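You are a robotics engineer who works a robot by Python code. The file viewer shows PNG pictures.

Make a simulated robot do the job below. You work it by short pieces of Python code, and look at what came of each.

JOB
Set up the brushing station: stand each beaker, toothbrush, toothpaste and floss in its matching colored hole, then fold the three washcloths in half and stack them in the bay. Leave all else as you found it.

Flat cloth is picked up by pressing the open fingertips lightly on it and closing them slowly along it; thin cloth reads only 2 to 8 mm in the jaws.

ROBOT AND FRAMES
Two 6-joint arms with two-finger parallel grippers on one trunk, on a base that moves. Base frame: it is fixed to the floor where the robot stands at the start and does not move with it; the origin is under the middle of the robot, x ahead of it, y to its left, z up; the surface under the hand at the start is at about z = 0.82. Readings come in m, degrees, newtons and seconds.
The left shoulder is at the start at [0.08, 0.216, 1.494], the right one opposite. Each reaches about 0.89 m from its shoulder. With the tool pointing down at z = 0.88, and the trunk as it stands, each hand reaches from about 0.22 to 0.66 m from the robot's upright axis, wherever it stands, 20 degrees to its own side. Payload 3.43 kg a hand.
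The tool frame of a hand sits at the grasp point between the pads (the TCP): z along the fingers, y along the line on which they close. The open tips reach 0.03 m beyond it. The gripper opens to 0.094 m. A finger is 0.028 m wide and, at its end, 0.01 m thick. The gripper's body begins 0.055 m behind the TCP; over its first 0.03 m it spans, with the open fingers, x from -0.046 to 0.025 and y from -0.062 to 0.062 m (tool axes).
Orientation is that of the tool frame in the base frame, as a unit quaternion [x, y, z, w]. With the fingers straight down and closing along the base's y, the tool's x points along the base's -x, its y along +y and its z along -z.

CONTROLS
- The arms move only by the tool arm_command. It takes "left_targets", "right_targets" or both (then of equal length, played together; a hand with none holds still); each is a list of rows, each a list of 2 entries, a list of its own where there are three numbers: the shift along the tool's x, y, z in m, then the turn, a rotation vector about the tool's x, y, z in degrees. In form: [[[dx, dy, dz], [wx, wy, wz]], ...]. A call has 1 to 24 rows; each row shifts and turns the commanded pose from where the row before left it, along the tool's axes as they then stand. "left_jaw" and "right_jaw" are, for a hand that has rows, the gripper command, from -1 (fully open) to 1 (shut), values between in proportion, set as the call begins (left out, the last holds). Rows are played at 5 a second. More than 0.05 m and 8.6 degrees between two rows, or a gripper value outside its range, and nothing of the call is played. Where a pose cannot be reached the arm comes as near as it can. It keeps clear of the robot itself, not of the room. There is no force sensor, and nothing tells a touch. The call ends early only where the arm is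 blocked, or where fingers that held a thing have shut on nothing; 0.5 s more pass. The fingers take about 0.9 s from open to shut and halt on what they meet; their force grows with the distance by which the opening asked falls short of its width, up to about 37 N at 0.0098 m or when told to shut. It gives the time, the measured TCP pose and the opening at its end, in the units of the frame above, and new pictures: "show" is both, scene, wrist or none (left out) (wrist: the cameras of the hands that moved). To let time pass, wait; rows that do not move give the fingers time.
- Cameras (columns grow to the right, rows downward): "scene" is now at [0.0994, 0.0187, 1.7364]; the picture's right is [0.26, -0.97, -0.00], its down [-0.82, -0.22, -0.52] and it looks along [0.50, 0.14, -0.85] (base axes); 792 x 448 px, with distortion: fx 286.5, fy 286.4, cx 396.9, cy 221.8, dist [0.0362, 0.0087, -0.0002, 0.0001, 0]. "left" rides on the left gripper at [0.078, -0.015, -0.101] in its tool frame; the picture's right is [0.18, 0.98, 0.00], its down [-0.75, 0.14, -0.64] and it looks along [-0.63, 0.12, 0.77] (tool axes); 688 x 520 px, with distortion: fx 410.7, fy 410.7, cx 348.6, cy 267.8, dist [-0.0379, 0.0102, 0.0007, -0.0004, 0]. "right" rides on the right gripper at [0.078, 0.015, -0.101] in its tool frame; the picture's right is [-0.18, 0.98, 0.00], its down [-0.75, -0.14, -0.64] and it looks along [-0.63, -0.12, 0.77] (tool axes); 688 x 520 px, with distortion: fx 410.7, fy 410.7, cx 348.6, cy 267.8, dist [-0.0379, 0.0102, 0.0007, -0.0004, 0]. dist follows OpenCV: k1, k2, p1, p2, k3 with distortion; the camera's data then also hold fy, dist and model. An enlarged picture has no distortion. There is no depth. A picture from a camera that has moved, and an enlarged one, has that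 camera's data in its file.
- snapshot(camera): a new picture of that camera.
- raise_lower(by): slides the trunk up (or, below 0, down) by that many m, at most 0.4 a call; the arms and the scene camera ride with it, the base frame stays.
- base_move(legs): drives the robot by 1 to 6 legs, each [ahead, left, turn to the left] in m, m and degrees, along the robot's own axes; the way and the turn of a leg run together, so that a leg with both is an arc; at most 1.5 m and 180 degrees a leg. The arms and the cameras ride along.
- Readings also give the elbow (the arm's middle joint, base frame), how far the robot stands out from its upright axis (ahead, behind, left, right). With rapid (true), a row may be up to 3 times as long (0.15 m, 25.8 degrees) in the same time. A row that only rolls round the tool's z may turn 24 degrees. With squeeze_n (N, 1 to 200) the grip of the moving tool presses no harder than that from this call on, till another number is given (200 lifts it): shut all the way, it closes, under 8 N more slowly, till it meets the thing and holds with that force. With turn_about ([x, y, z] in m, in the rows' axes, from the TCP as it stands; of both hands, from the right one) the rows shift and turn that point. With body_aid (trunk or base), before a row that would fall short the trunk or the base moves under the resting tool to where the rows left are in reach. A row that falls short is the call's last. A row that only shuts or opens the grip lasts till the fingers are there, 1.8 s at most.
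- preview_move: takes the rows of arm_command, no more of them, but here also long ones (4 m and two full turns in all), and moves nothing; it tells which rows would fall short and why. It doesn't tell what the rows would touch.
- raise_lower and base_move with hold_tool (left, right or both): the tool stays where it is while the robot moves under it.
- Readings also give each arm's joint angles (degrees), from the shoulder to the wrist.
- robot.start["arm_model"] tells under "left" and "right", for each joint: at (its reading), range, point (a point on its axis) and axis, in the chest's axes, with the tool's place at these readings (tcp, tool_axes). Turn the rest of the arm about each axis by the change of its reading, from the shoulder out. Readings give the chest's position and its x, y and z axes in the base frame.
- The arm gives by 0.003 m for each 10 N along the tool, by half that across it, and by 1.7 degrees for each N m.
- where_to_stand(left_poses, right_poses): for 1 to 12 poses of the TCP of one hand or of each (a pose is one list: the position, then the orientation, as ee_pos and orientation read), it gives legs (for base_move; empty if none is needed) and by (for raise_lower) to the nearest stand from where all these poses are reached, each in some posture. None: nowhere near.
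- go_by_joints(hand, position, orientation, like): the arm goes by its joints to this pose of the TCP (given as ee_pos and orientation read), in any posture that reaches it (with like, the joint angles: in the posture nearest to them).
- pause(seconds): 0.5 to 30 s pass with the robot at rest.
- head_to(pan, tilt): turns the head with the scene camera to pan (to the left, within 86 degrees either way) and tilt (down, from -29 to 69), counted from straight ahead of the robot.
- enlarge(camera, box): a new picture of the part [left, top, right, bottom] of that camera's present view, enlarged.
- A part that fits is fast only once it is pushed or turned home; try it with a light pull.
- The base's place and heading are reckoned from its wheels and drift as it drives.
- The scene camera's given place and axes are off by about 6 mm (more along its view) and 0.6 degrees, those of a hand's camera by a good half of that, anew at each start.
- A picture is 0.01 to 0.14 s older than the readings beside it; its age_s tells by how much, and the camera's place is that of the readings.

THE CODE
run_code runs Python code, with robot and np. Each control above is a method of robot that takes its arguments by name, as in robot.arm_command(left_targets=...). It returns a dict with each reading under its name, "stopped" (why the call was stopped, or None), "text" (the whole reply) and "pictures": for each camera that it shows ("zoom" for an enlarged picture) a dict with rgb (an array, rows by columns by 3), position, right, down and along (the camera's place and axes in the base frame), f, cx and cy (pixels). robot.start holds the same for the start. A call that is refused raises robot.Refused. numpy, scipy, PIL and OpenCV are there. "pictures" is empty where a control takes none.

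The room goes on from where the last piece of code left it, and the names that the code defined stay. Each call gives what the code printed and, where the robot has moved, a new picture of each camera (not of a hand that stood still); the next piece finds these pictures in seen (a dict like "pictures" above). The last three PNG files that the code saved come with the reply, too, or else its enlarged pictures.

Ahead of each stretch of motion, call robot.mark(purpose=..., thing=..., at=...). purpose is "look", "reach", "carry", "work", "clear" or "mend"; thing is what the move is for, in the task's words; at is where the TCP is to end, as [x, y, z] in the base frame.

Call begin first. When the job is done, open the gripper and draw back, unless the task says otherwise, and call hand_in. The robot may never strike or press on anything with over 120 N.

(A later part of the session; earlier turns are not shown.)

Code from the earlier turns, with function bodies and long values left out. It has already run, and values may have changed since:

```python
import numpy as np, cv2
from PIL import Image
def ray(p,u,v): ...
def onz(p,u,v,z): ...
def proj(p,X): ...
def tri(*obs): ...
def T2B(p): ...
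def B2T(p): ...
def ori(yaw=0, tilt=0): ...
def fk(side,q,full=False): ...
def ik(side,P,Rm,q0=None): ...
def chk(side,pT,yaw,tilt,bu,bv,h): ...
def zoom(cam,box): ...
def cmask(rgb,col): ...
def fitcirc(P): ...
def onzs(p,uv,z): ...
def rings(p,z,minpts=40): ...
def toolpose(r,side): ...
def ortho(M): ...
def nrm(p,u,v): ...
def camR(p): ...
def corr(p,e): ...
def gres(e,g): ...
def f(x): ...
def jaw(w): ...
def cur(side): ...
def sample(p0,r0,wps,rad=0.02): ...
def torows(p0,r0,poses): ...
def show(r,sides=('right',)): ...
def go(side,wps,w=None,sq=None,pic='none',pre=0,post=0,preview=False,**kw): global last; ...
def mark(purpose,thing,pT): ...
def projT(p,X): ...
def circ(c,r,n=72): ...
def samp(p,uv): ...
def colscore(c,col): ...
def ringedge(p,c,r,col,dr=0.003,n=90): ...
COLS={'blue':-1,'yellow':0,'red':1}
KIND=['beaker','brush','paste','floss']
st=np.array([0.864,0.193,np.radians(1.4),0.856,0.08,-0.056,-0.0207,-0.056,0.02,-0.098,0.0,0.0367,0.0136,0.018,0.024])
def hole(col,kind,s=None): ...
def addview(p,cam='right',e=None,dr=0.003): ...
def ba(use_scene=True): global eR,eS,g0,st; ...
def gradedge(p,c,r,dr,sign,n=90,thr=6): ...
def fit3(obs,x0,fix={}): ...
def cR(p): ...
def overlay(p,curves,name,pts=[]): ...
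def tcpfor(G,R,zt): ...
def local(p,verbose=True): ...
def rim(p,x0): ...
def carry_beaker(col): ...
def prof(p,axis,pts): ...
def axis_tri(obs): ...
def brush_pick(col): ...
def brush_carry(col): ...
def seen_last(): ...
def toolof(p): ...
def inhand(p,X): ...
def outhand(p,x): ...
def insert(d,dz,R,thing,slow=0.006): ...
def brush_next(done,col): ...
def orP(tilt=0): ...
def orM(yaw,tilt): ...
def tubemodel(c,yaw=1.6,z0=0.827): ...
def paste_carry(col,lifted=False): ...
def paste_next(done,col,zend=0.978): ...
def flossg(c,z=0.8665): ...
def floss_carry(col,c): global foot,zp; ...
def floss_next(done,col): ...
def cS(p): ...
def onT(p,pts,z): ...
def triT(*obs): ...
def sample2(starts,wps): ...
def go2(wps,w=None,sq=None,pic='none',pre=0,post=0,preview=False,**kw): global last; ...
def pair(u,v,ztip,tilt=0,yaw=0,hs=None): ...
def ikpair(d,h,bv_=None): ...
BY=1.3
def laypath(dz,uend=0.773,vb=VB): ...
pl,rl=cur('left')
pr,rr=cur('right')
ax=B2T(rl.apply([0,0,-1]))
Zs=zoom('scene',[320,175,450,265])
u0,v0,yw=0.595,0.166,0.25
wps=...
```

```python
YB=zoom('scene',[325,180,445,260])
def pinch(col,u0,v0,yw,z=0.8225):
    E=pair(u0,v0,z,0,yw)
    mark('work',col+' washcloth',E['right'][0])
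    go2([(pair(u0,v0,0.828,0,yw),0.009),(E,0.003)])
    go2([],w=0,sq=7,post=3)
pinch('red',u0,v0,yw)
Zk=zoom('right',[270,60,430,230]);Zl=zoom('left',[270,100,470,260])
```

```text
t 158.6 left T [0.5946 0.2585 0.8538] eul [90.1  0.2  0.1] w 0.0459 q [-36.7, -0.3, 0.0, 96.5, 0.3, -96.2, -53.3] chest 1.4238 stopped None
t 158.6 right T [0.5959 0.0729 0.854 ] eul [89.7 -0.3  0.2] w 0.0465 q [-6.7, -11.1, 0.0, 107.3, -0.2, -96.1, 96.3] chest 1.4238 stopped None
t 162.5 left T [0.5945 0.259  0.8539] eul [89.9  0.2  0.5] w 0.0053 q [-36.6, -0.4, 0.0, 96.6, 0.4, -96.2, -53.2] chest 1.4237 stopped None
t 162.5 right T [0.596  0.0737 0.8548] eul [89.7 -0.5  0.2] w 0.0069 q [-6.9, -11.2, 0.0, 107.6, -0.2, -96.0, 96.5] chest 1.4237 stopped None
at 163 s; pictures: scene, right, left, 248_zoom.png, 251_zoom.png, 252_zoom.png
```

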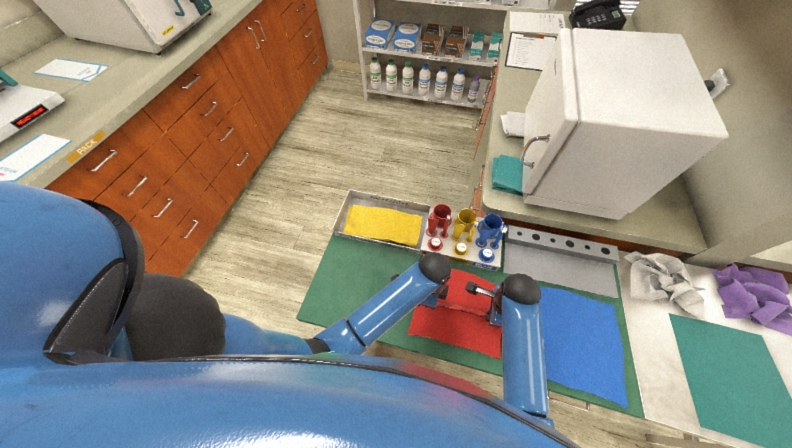

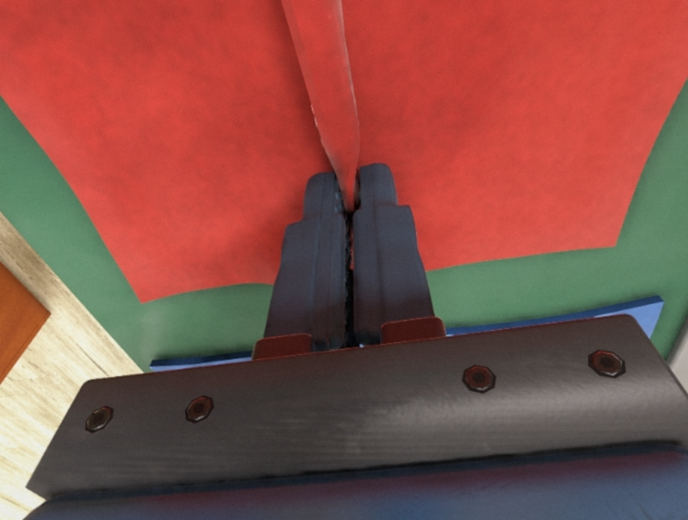

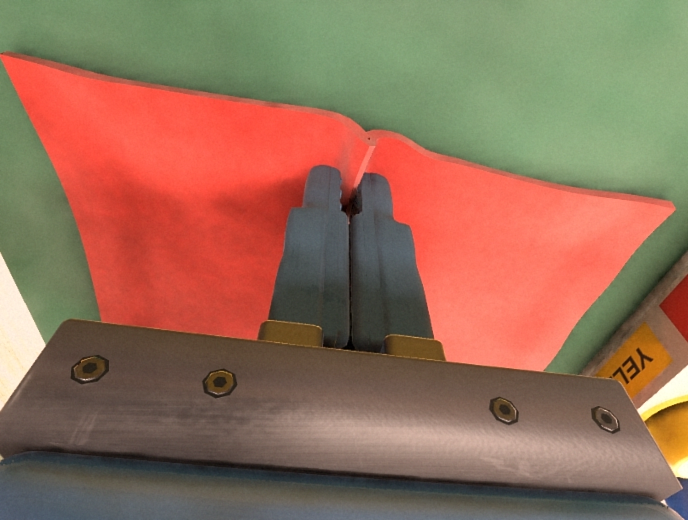

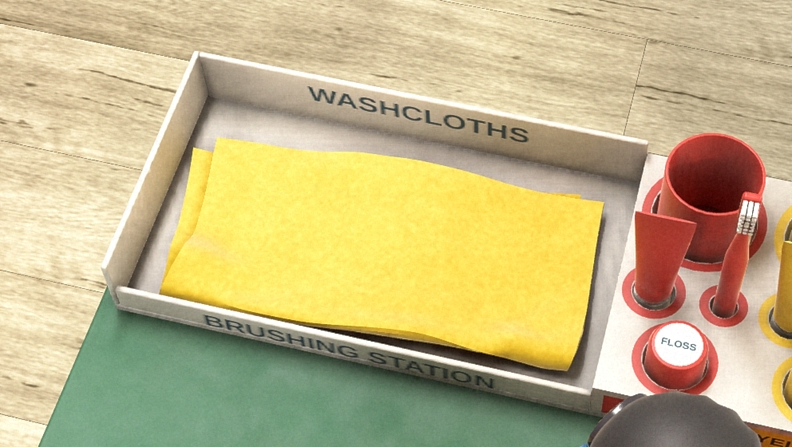

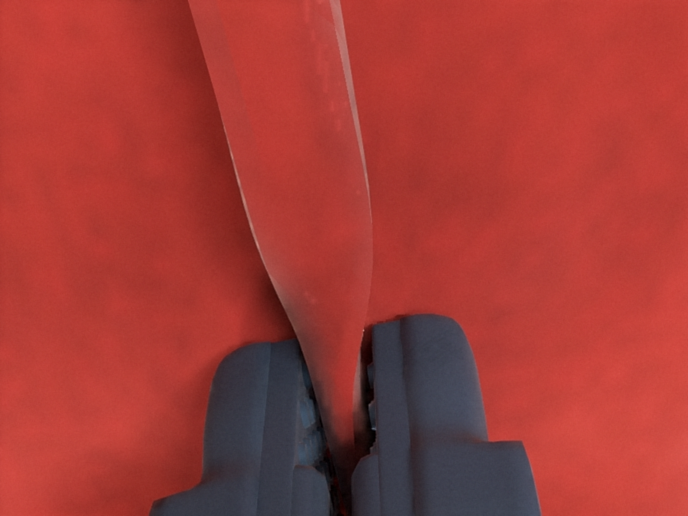

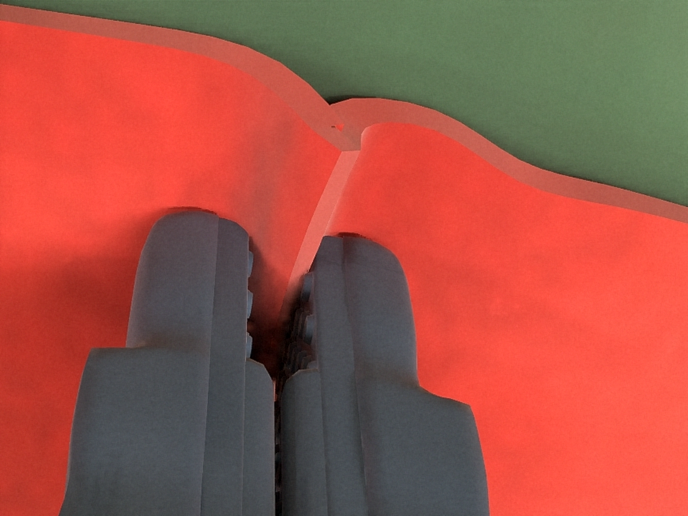

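```python
PR=seen_last();PL=robot.snapshot(camera='left')['pictures']['left']
print(onT(cR(PR),[(141,303),(615,247)],0.8255),onT(PL,[(2,57),(675,208)],0.8255))
print('yellow',onT(cS(YB),[(216,138),(603,202),(570,370),(161,291)],0.834),onT(cS(YB),[(193,148),(580,194)],0.829))
mark('work','red washcloth',pair(0.60,v0,0.965,10,yw)['right'][0])
wps=[(pair(u0,v0,0.83,0,yw),0.006),(pair(u0,v0,0.87,0,yw),0.016),(pair(u0+0.002,v0,0.93,4,yw),0.022),(pair(0.605,v0+0.004,0.968,10,yw),0.02)]
go2(wps,w=0,sq=20,pre=1)
Zl=zoom('left',[220,0,460,270]);Zs=zoom('scene',[400,240,530,330])
```

```text
[[0.4931 0.0415]
 [0.6943 0.0346]] [[0.4854 0.2919]
 [0.7129 0.2832]]
yellow [[0.8579 0.5858]
 [0.8752 0.3371]
 [0.7561 0.3295]
 [0.743  0.5785]] [[0.8499 0.5992]
 [0.8805 0.3527]]
t 165.2 left T [0.5994 0.2621 0.9962] eul [ 90.  -10.2  -0.3] w 0.0046 q [-39.9, 0.3, 0.0, 121.7, -7.4, -114.1, -53.5] chest 1.4237 stopped None
t 165.2 right T [0.6014 0.0755 0.9953] eul [89.6 -9.4 -0.3] w 0.0057 q [-7.7, -10.5, 0.0, 132.6, -1.1, -112.7, 96.8] chest 1.4237 stopped None
at 166 s; pictures: scene, right, left, 257_zoom.png, 258_zoom.png
```

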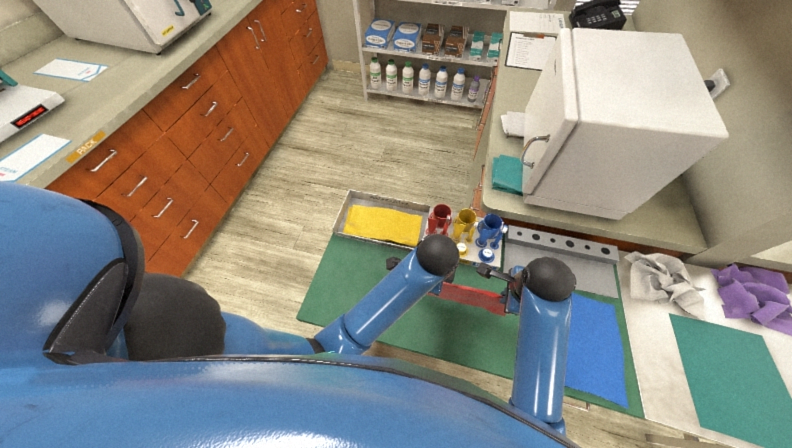

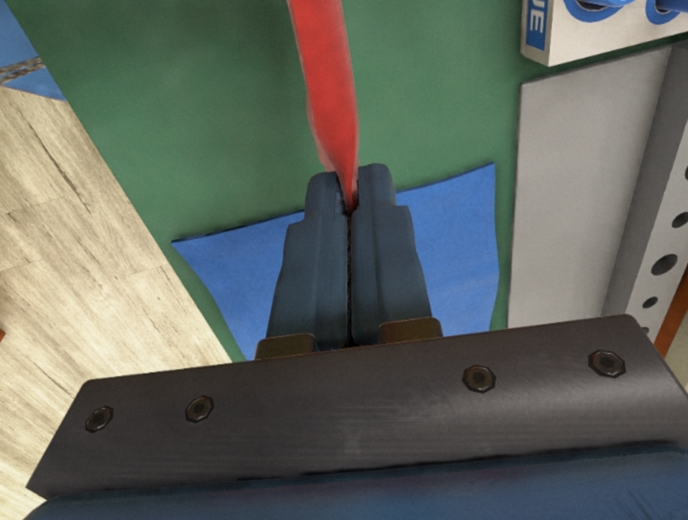

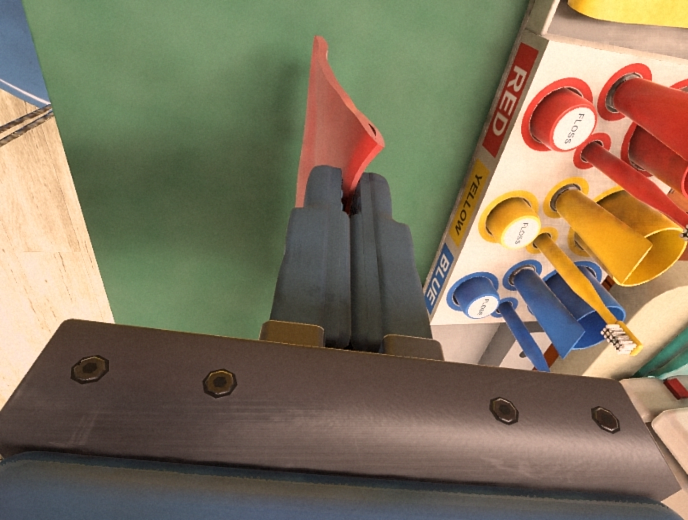

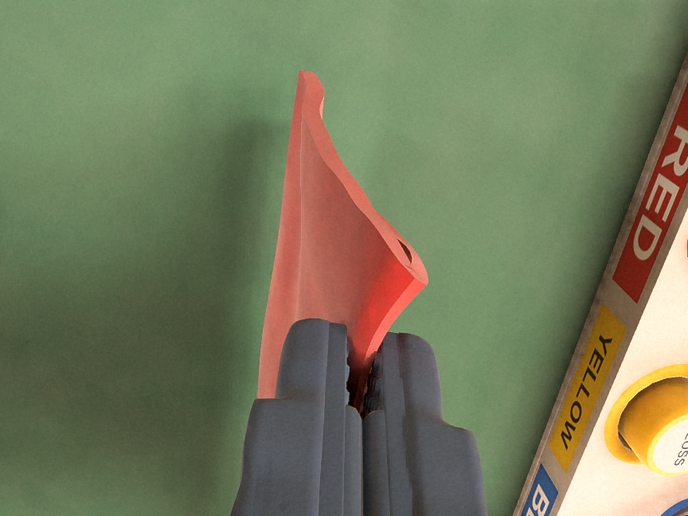

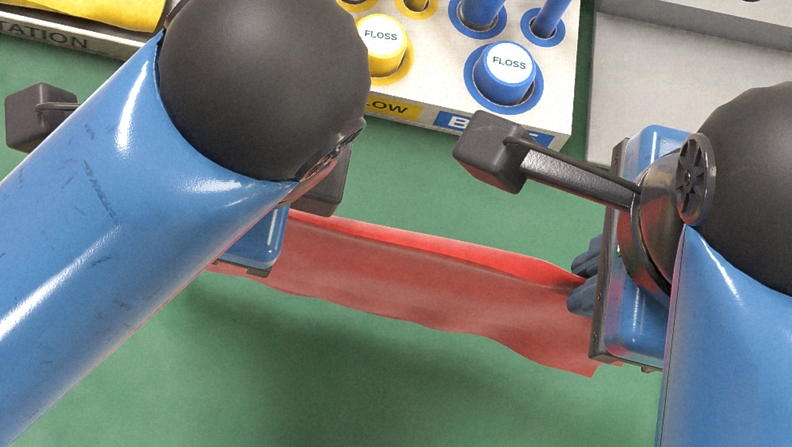

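```python
VB=0.462
E=pair(0.885,VB,0.972,30,BY)
wps=[(pair(0.625,0.21,0.974,12,0.4),0.028),(pair(0.645,0.41,0.977,15,0.7),0.042),(pair(0.69,VB,0.978,19,0.9),0.036),(pair(0.82,VB,0.978,27,1.2),0.036),(pair(0.87,VB,0.974,29.5,BY),0.024),(E,0.012)]
go2(wps,preview=True)
mark('carry','red washcloth',pair(0.768,VB,0.853,32,BY)['right'][0])
go2(wps)
Zs=zoom('scene',[320,165,450,265])
```

```text
16 every row is in reach
t 171.3 left T [0.8669 0.5556 0.9982] eul [ 88.3 -30.1  -0.9] w 0.0045 q [10.3, 18.8, 0.0, 93.0, 4.4, -82.0, -98.2] chest 1.4237 stopped None
t 171.3 right T [0.8724 0.3681 0.9994] eul [ 88.7 -30.2  -0.7] w 0.0052 q [-35.4, 36.1, 0.0, 64.8, -16.8, -75.8, 124.8] chest 1.4237 stopped None
at 172 s; pictures: scene, right, left, 262_zoom.png
```

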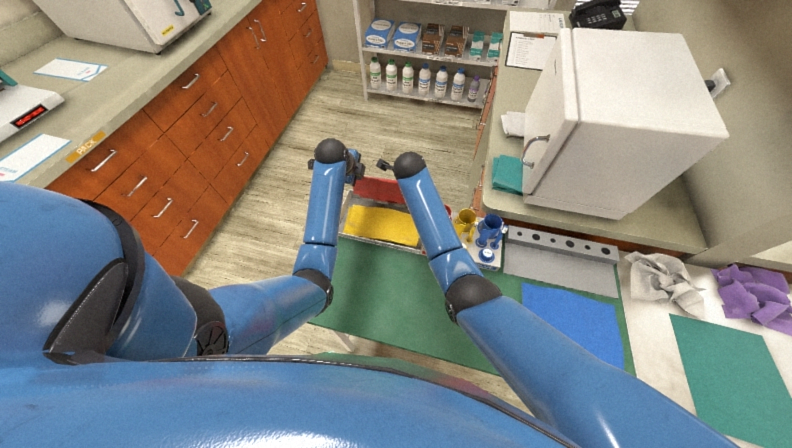

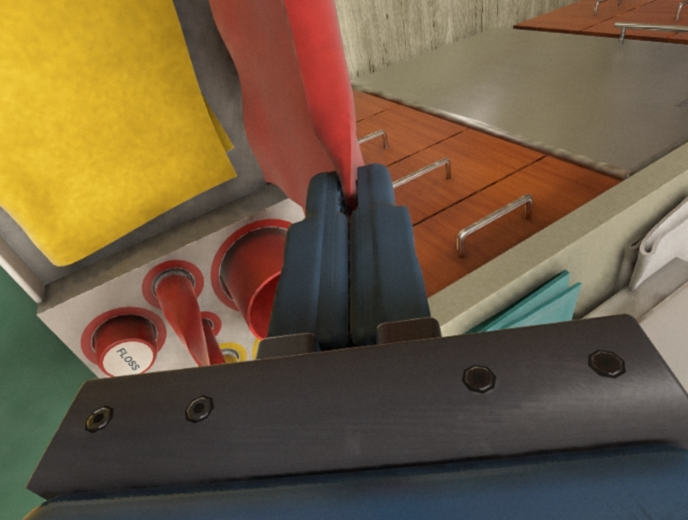

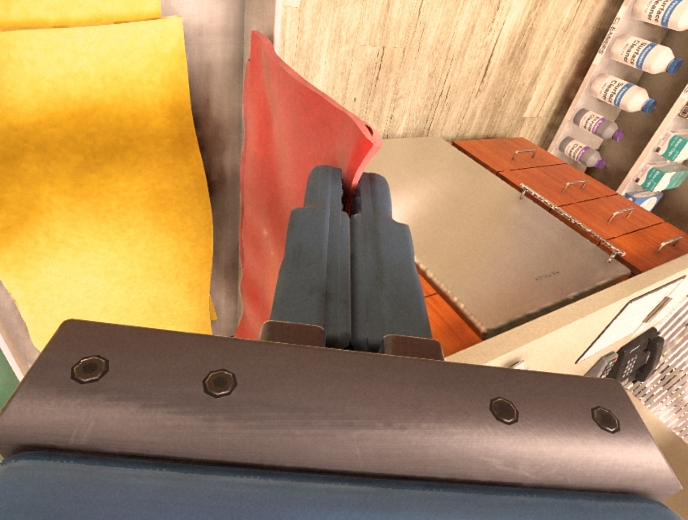

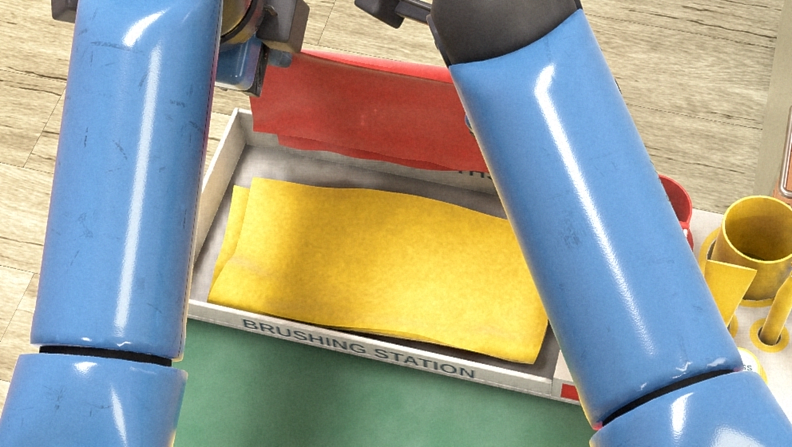

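```python
PR=seen_last();PL=robot.snapshot(camera='left')['pictures']['left']
print('near-left',triT((cS(Zs),253,130),(PL,252,32)))
print('far-left?',triT((cS(Zs),278,145),(PL,245,65)))
print(onT(cS(Zs),[(278,145),(340,153),(400,163),(480,171)],0.858))
print(onT(cR(PR),[(210,0),(240,80),(245,145),(268,180),(302,208)],0.866))
Zl=zoom('left',[200,0,440,220])
```

```text
near-left (array([0.8809, 0.5891, 0.8651]), [0.0003, 0.0003])
far-left? (array([0.8827, 0.5702, 0.851 ]), [0.0005, 0.0005])
[[0.8773 0.5677]
 [0.8827 0.5182]
 [0.8858 0.4701]
 [0.8947 0.4081]]
[[0.8839 0.4327]
 [0.8858 0.3964]
 [0.8772 0.3641]
 [0.8833 0.3396]
 [0.8988 0.3128]]
at 172 s; pictures: 266_zoom.png
```

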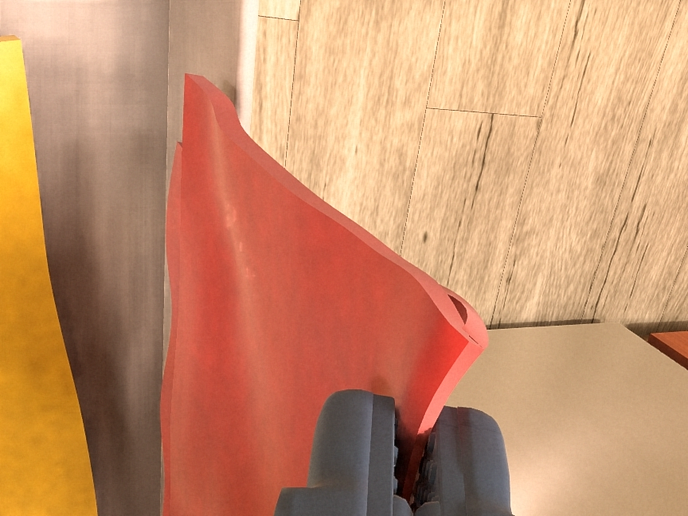

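```python
VB=0.467
wps=[(pair(0.889,VB,0.956,30,BY),0.014),(pair(0.883,VB,0.945,30,BY),0.012),(pair(0.867,VB,0.930,30,1.6),0.014),(pair(0.836,VB,0.902,31,2.2),0.016),(pair(0.804,VB,0.876,32,2.8),0.016),(pair(0.779,VB,0.858,32,3.2),0.013),(pair(0.768,VB,0.854,32,3.3),0.007)]
go2(wps)
Zs=zoom('scene',[320,175,450,265]);Zl=zoom('left',[290,40,560,270])
```

```text
t 174.9 left T [0.7465 0.559  0.8798] eul [ 86.3 -31.8  -2.2] w 0.0045 q [13.9, -3.1, 0.0, 98.7, 6.0, -64.2, -101.9] chest 1.4237 stopped None
t 174.9 right T [0.7579 0.3729 0.8787] eul [ 86.2 -31.8  -1.9] w 0.0052 q [-44.0, 19.2, 0.0, 70.2, -22.1, -65.9, 135.6] chest 1.4237 stopped None
at 175 s; pictures: scene, right, left, 268_zoom.png, 269_zoom.png
```

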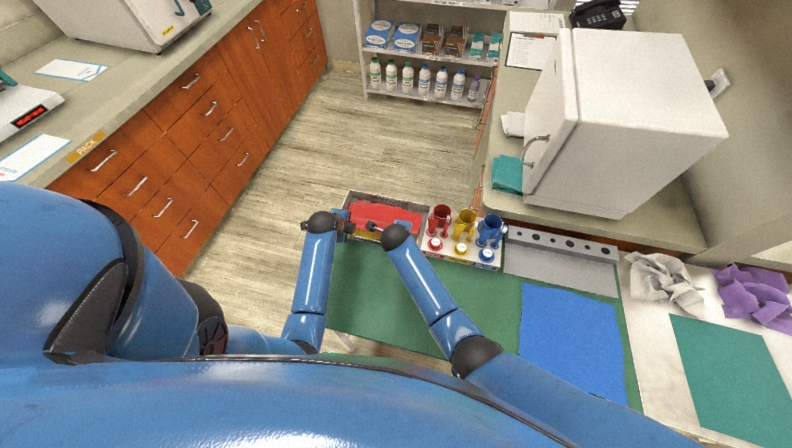

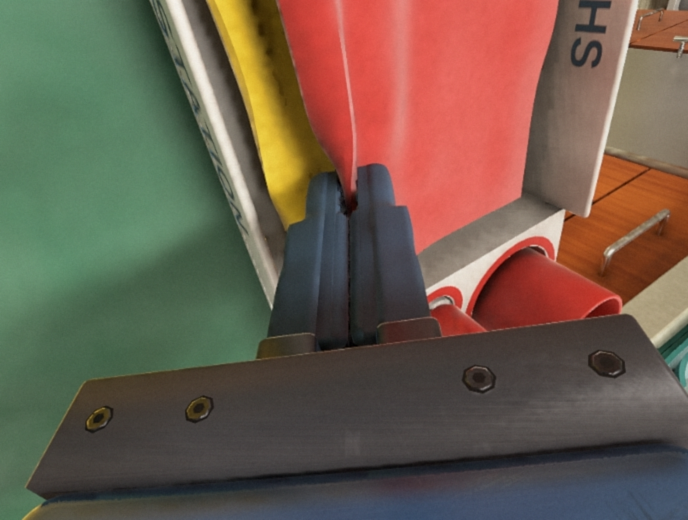

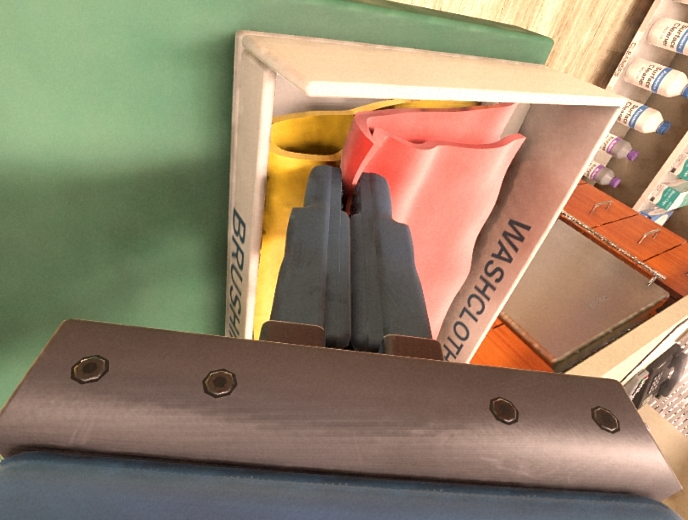

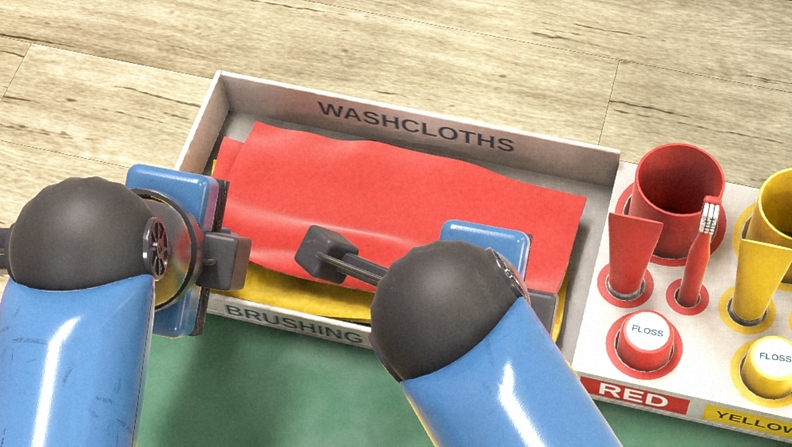

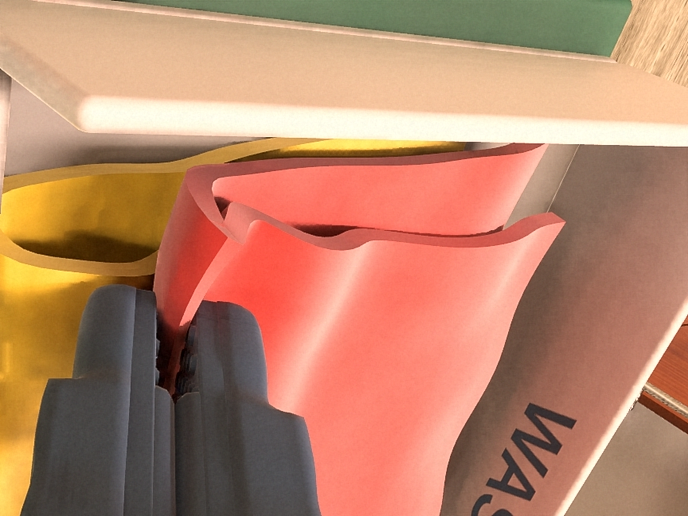

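```python
def release(col):
    pl,rl=cur('left');pr,rr=cur('right');ax=B2T(rl.apply([0,0,-1]))
    mark('clear',col+' washcloth',pr+0.06*ax+[-0.03,0,0])
    go2([],w=0.016,post=1)
    go2([({'left':(pl+0.012*ax,rl),'right':(pr+0.012*ax,rr)},0.008),({'left':(pl+0.04*ax+[-0.004,0,0],rl),'right':(pr+0.04*ax+[-0.004,0,0],rr)},0.018),({'left':(pl+0.052*ax+[-0.04,-0.006,0],orP(25)),'right':(pr+0.052*ax+[-0.04,-0.006,0],orP(25))},0.025)])
release('red')
Zs=zoom('scene',[320,175,450,265]);Zl=zoom('left',[330,0,688,300]);Zk=zoom('right',[330,0,688,300])
```

```text
t 175.7 left T [0.7469 0.5592 0.8794] eul [ 86.3 -31.8  -2.2] w 0.0155 q [13.9, -3.1, 0.0, 98.6, 6.0, -64.1, -101.9] chest 1.4237 stopped None
t 175.7 right T [0.7579 0.3729 0.8791] eul [ 86.2 -32.1  -2.1] w 0.0162 q [-44.1, 19.0, 0.0, 70.5, -22.4, -65.6, 135.8] chest 1.4237 stopped None
t 177.5 left T [0.6779 0.5513 0.9239] eul [ 88.5 -25.1   0.3] w 0.0155 q [16.2, -9.8, 0.0, 115.3, 7.0, -81.3, -104.0] chest 1.4237 stopped None
t 177.5 right T [0.6908 0.3649 0.9224] eul [ 88.4 -25.1   0.3] w 0.0162 q [-48.1, 13.3, 0.0, 88.5, -18.7, -84.9, 135.1] chest 1.4237 stopped None
at 178 s; pictures: scene, right, left, 273_zoom.png, 274_zoom.png, 275_zoom.png
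```

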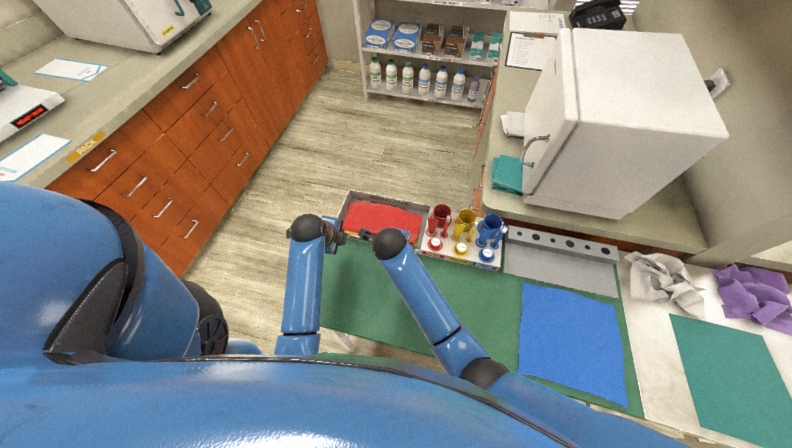

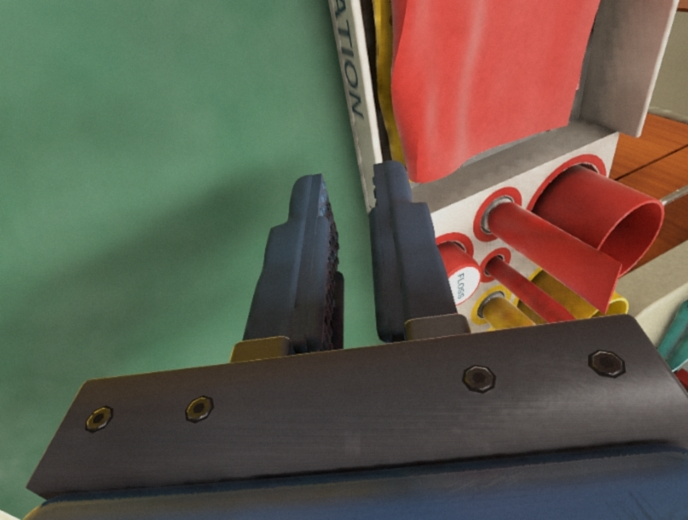

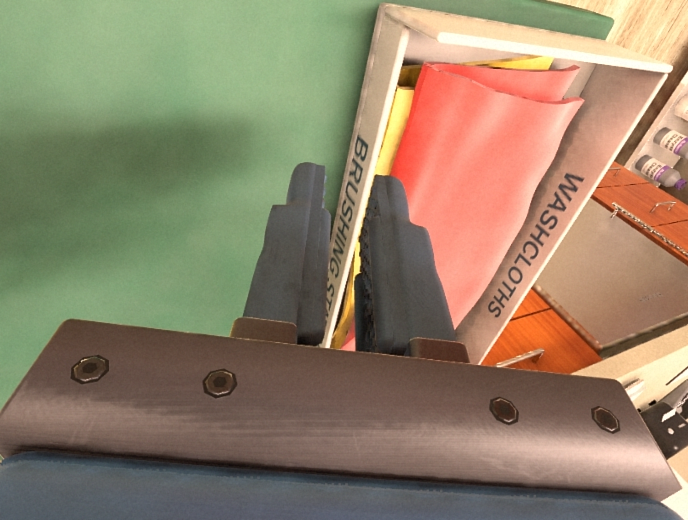

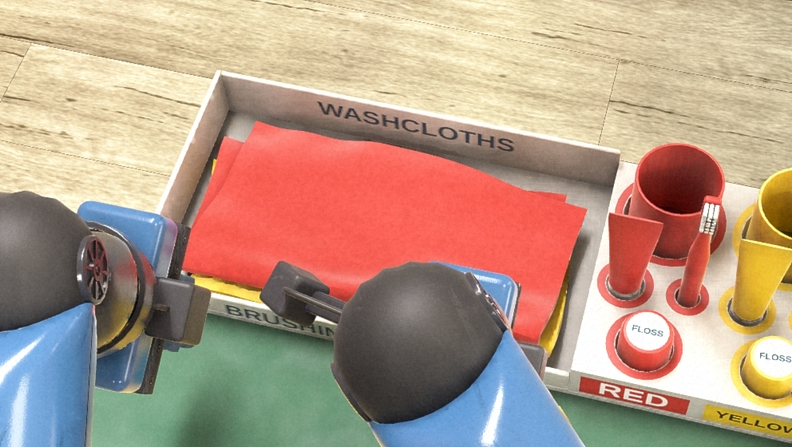

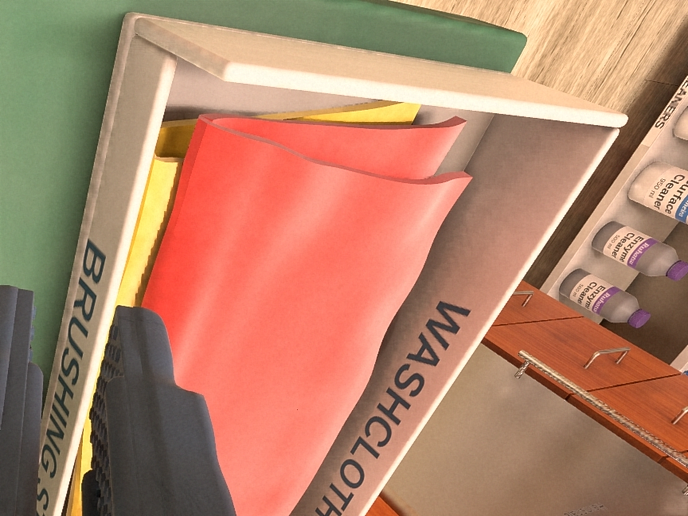

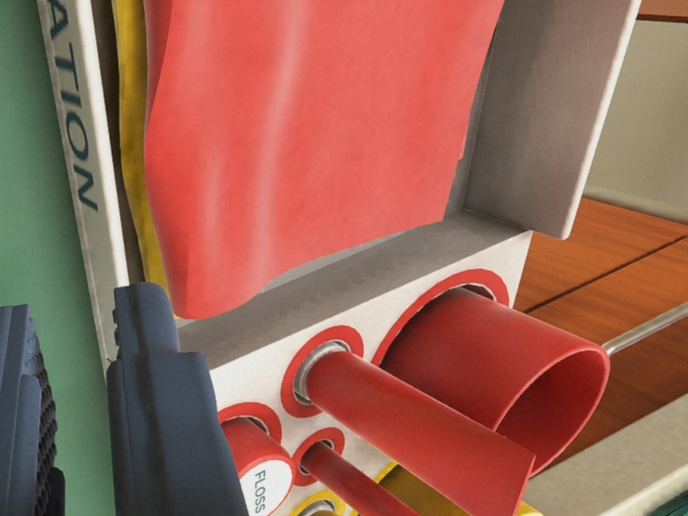

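```python
PR=seen_last();PL=robot.snapshot(camera='left')['pictures']['left']
print('top L',triT((cS(Zs),255,121),(Zl,472,177)),'bottom L',triT((cS(Zs),224,137),(Zl,466,121)))
print('top R',triT((cS(Zs),587,209),(cR(Zk),443,219)),'bottom R',triT((cS(Zs),567,195),(cR(Zk),461,159)))
u0,v0,yw=0.6012,-0.130,0.35
wps=[(pair(0.655,0.40,0.897,16,0.8),0.036),(pair(0.62,0.1,0.895,4,0.4),0.046),(pair(u0+0.001,v0+0.03,0.888,0,yw),0.046),(pair(u0,v0,0.881,0,yw),0.018)]
go2(wps,preview=True)
```

```text
top L (array([0.8822, 0.5799, 0.8361]), [0.0, 0.0]) bottom L (array([0.8643, 0.5975, 0.8344]), [0.0003, 0.0003])
top R (array([0.8638, 0.3306, 0.8468]), [0.0003, 0.0003]) bottom R (array([0.8756, 0.3468, 0.84  ]), [0.0007, 0.0007])
15 left hand would fall short: row 13, 14, 15 (row 13: the arm would meet the robot's body; short by 0.015 m and 0.0 degrees; no clear posture reaches the last pose from here; it does with the base 0.0 m ahead and -0.6 to the left; with body_aid the robot looks for a place from which the rows are in reach)
at 178 s; pictures: scene
```

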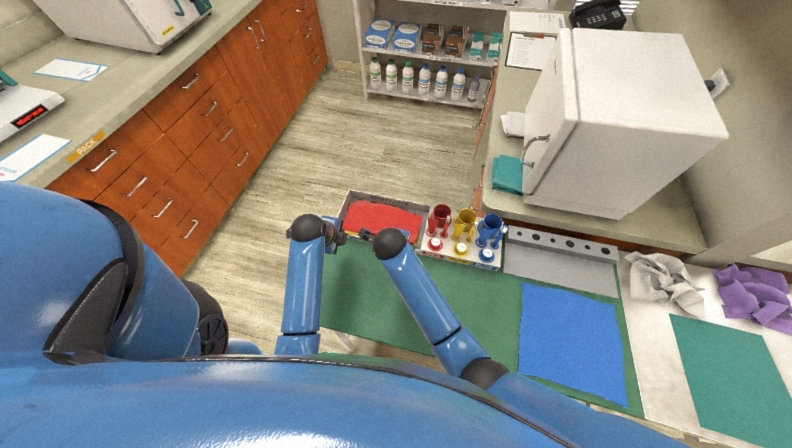

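```python
mark('reach','blue washcloth',pair(u0,v0,0.823,0,yw)['right'][0])
last=robot.base_move(legs=[[0.0,-0.18,0.0]]);print(last['text']);show(last,('left','right'))
SS=robot.snapshot(camera='scene')['pictures']['scene']
print(projT(cS(SS),[[0.726,-0.0069,0.825],[0.7281,-0.2556,0.825],[0.4761,-0.2533,0.825],[0.4748,-0.0041,0.825],[0.82,0.19,0.856],[0.82,0.46,0.84]]))
```

```text
t: 179.7
left_ee_pos: [0.5606, 0.5296, 0.9242]
left_orientation: [0.583, 0.783, 0.17, 0.136]
left_grip_width: 0.0155
left_joint angles: [16.1, -9.7, 0.0, 115.2, 7.0, -81.3, -104.0]
left_elbow: [0.205, 0.346, 1.06]
right_ee_pos: [0.6203, 0.3529, 0.9231]
right_orientation: [0.583, 0.783, 0.169, 0.135]
right_grip_width: 0.0162
right_joint angles: [-48.0, 13.3, 0.0, 88.6, -18.4, -84.9, 135.1]
right_elbow: [0.391, 0.048, 1.08]
trunk travel left (down, up): [-0.755, 0.085]
robot x, y, heading: [0.2037, 0.1292, 14.8]
stands out: [0.49, 0.39, 0.4, 0.35]
chest position: [0.2045, 0.1287, 1.4237]
chest axes: [[0.9666, 0.2562, -0.0001], [-0.2562, 0.9666, 0.0009], [0.0003, -0.0008, 1.0]]
head pan, tilt: [15.1, 58.5]
t 179.7 left T [0.6792 0.3653 0.9242] eul [ 88.5 -25.1   0.2] w 0.0155 q [16.1, -9.7, 0.0, 115.2, 7.0, -81.3, -104.0] chest 1.4237 stopped None
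t 179.7 right T [0.6908 0.1791 0.9231] eul [ 88.5 -25.    0.2] w 0.0162 q [-48.0, 13.3, 0.0, 88.6, -18.4, -84.9, 135.1] chest 1.4237 stopped None
[[460.6296 267.0181]
 [544.502  287.0969]
 [544.5694 380.9944]
 [445.6777 351.3345]
 [407.3312 223.361 ]
 [332.5436 208.7626]]
at 180 s; pictures: scene, right, left
```

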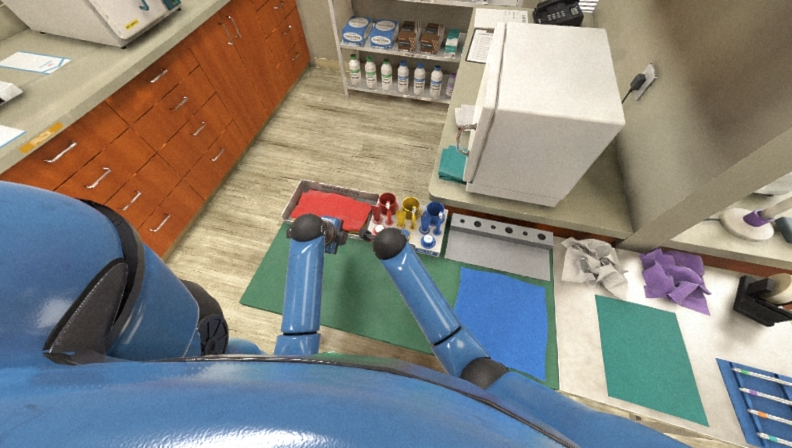

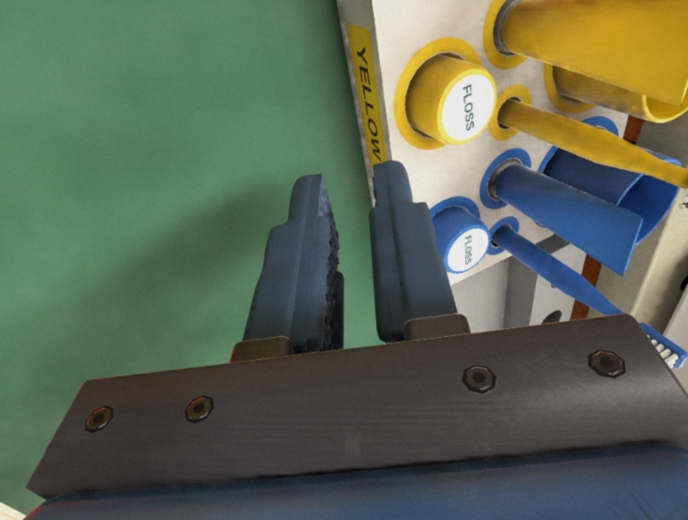

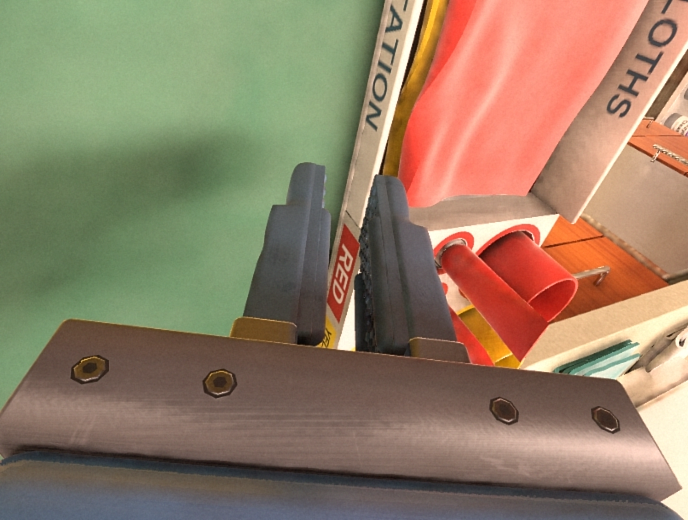

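```python
PR=seen_last();print(PR['position'],SS['position'])
local(PR)
Zb=zoom('scene',[425,255,575,390]);Zs=zoom('scene',[275,170,455,270]);local(zoom('right',[344,0,688,300]))
q=cS(Zb)
m=cmask(Zb['rgb'],'blue')
overlay(q,[np.array([[0.726,-0.0069,0.825],[0.7281,-0.2556,0.825],[0.4761,-0.2533,0.825],[0.4748,-0.0041,0.825]])],'o1.png')
overlay(cS(Zs),[circ(hole(c,k),st[11+i]) for c in COLS for i,k in enumerate(KIND)],'o2.png')
```

```text
[0.5691 0.421  1.0192] [0.2954 0.1719 1.6662]
local shift [-0.0019 -0.0018] n [18, 78, 70, 34, 64, 28, 66] med 0.13261167677848518
local shift [-0.0019 -0.002 ] n [78, 70, 34, 68, 28, 70] med 0.12045467643775552
at 180 s; pictures: o1.png, o2.png
```

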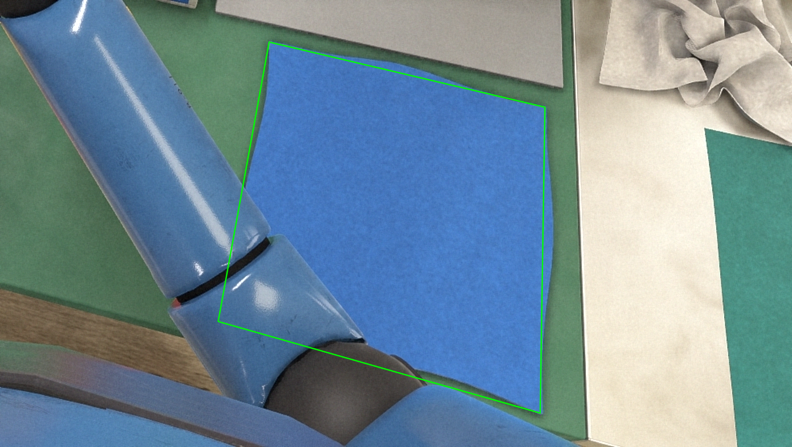

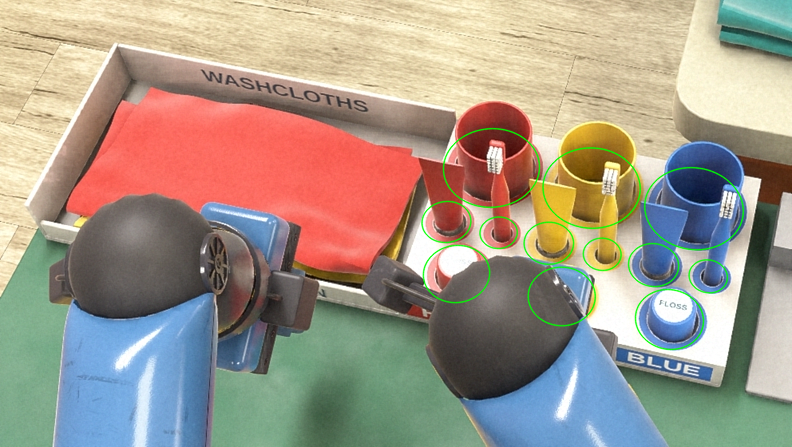

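```python
print(onT(cS(Zb),[(270,43),(545,108),(541,413)],0.8255))
u0,v0,yw=0.601,-0.131,0.35
wps=[(pair(0.655,0.22,0.897,17,0.8),0.036),(pair(0.61,-0.06,0.875,4,0.4),0.046),(pair(u0+0.001,v0+0.008,0.853,0,yw),0.032),(pair(u0,v0,0.836,0,yw),0.012)]
go2(wps,preview=True)
go2(wps+[(pair(u0,v0,0.82,0,yw),0.012),(pair(u0+0.002,v0,0.93,4,yw),0.03),(pair(0.611,v0+0.004,0.968,10,yw),0.03)],preview=True)
```

```text
[[ 0.7246 -0.0083]
 [ 0.7267 -0.2559]
 [ 0.4759 -0.2541]]
12 every row is in reach
18 every row is in reach
at 180 s; pictures: scene
```

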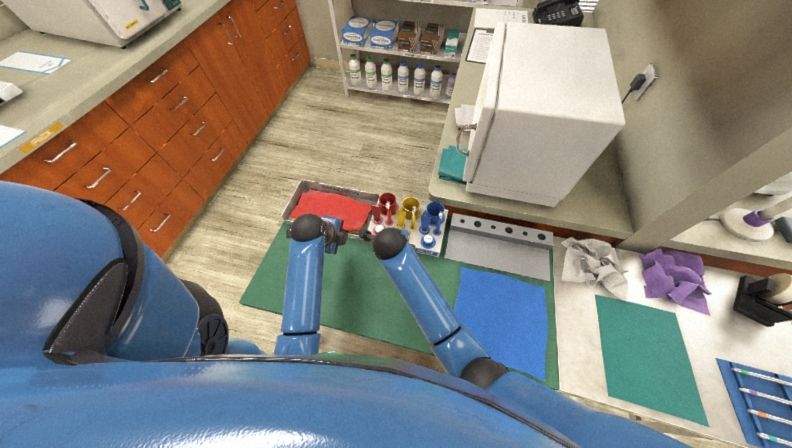

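```python
mark('reach','blue washcloth',pair(u0,v0,0.823,0,yw)['right'][0])
go2(wps,w=0.046)
PR0=seen_last();PL0=robot.snapshot(camera='left')['pictures']['left']
pinch('blue',u0,v0,yw,z=0.8218)
Image.fromarray(PR0['rgb']).save('o1.png');Image.fromarray(PL0['rgb']).save('o2.png')
```

```text
t 182.7 left T [ 0.5994 -0.0367  0.8662] eul [89.6 -0.3  0. ] w 0.0465 q [-48.3, 12.2, 0.0, 83.3, -0.1, -95.3, -41.2] chest 1.4237 stopped None
t 182.7 right T [ 0.6016 -0.2228  0.8659] eul [89.7 -0.2 -0.1] w 0.0462 q [15.1, -8.7, 0.0, 107.3, 0.2, -98.4, 74.4] chest 1.4237 stopped None
t 183.6 left T [ 0.6005 -0.0384  0.8536] eul [89.6  0.   0.3] w 0.0465 q [-48.1, 12.9, 0.0, 80.1, 0.3, -92.8, -41.3] chest 1.424 stopped None
t 183.6 right T [ 0.6017 -0.224   0.8538] eul [89.7  0.1  0.1] w 0.0462 q [15.1, -8.3, 0.0, 104.7, -0.1, -96.5, 74.3] chest 1.424 stopped None
t 187.6 left T [ 0.6007 -0.0388  0.8536] eul [89.6  0.2 -0. ] w 0.0113 q [-48.2, 13.0, 0.0, 79.9, 0.0, -93.1, -41.1] chest 1.4237 stopped None
t 187.6 right T [ 0.6014 -0.2239  0.8545] eul [89.6 -0.2  0.4] w 0.0106 q [15.0, -8.6, 0.0, 105.1, -0.3, -96.3, 74.4] chest 1.4237 stopped None
at 188 s; pictures: scene, right, left, o1.png, o2.png
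```

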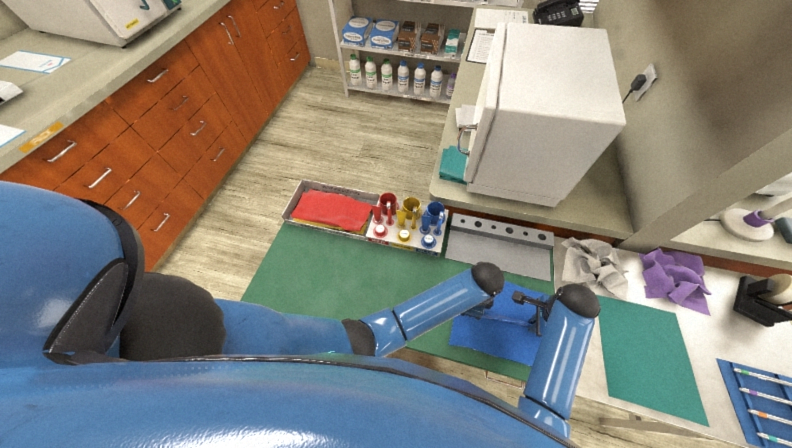

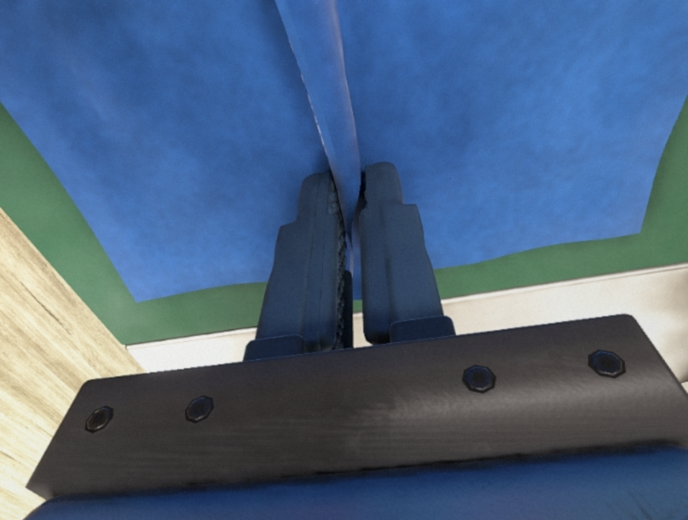

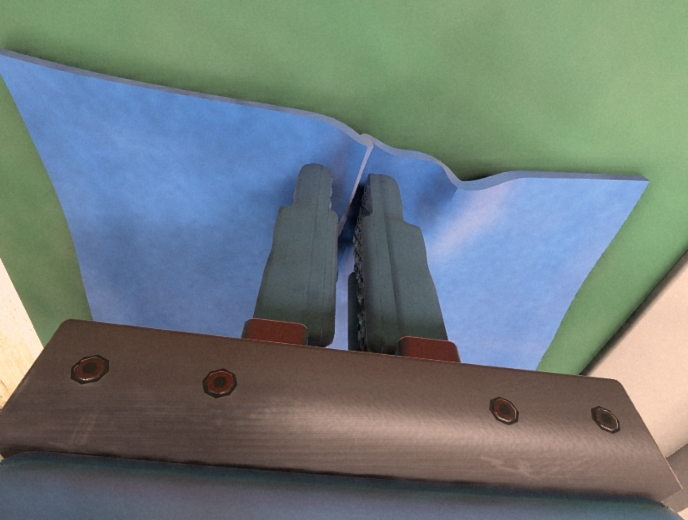

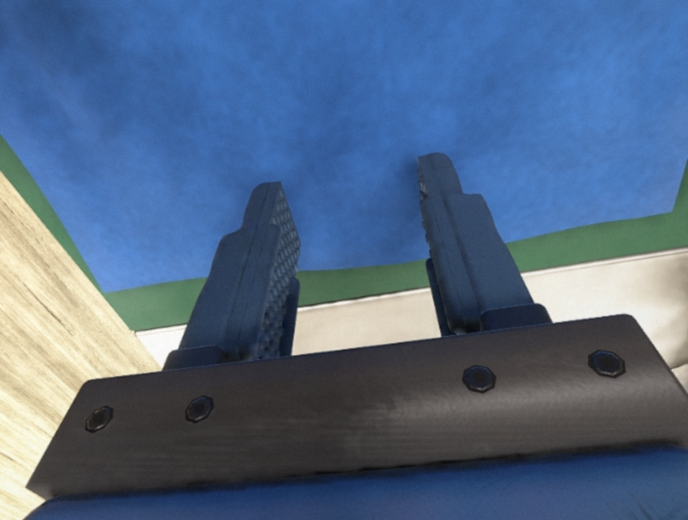

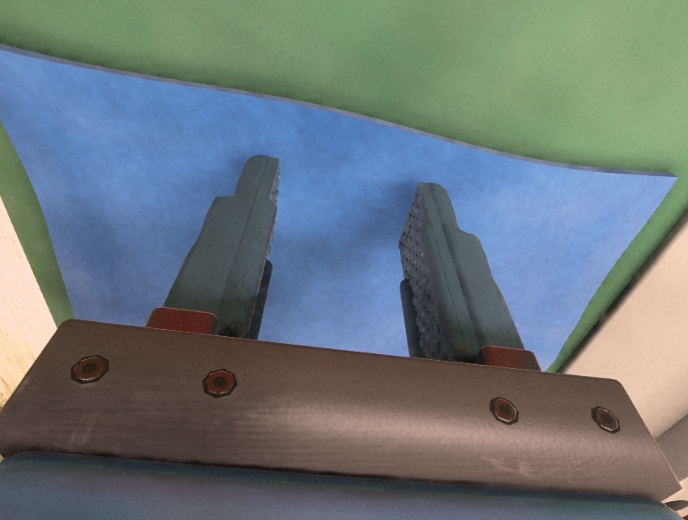

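```python
PR=seen_last();PL=robot.snapshot(camera='left')['pictures']['left']
print('before',onT(cR(PR0),[(102,292),(670,214)],0.8255),onT(PL0,[(678,178)],0.8255))
print('after',onT(cR(PR),[(135,302),(640,232)],0.8255),onT(PL,[(-3,54),(649,181)],0.8255))
Zs=zoom('scene',[275,170,395,245]);Zb=zoom('scene',[435,260,575,380])
```

```text
before [[ 0.4739 -0.2544]
 [ 0.7258 -0.2574]] [[ 0.7237 -0.0054]]
after [[ 0.4958 -0.2555]
 [ 0.7073 -0.2564]] [[ 0.4905 -0.0055]
 [ 0.7022 -0.0058]]
at 188 s; pictures: 299_zoom.png, 300_zoom.png
```

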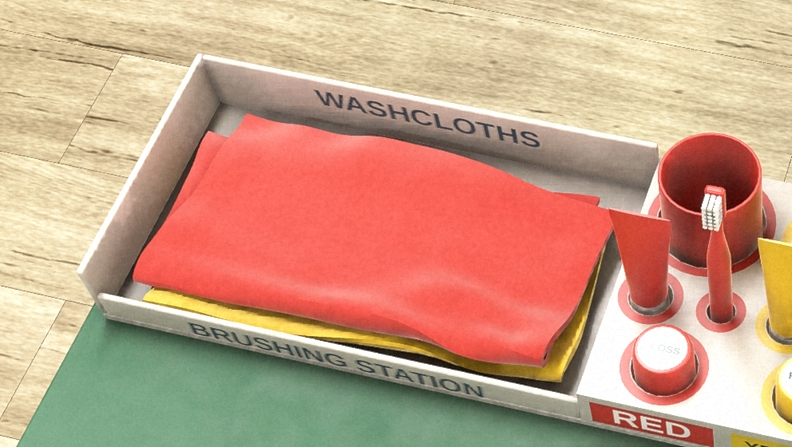

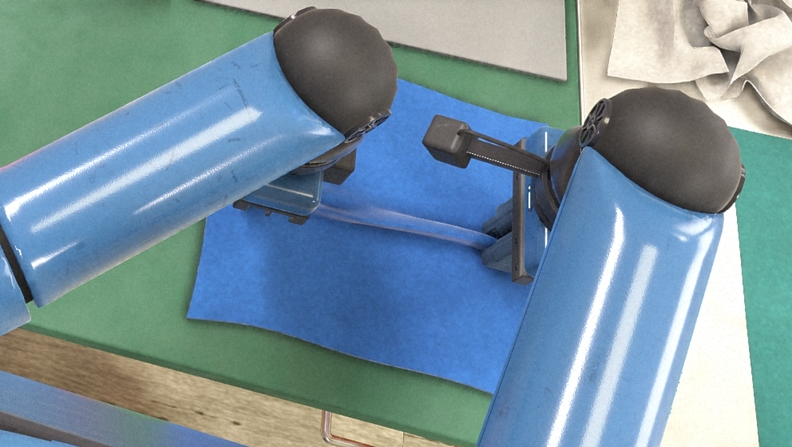

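```python
Zs2=zoom('scene',[320,188,385,238]);Zs3=zoom('scene',[280,178,345,228])
print('yellow now',onT(cS(Zs),[(143,300),(300,329),(420,352),(510,376),(560,381),(598,262)],0.832))
print('yellow before',onT(cS(YB),[(161,291),(300,326),(420,342),(510,362),(570,370),(603,202)],0.832))
```

```text
yellow now [[0.7428 0.579 ]
 [0.7483 0.4829]
 [0.752  0.4108]
 [0.7505 0.356 ]
 [0.7548 0.3277]
 [0.8368 0.3325]]
yellow before [[0.744  0.5793]
 [0.7434 0.4909]
 [0.7518 0.4192]
 [0.753  0.3647]
 [0.7572 0.3297]
 [0.8765 0.3373]]
at 188 s; pictures: 301_zoom.png, 302_zoom.png
```

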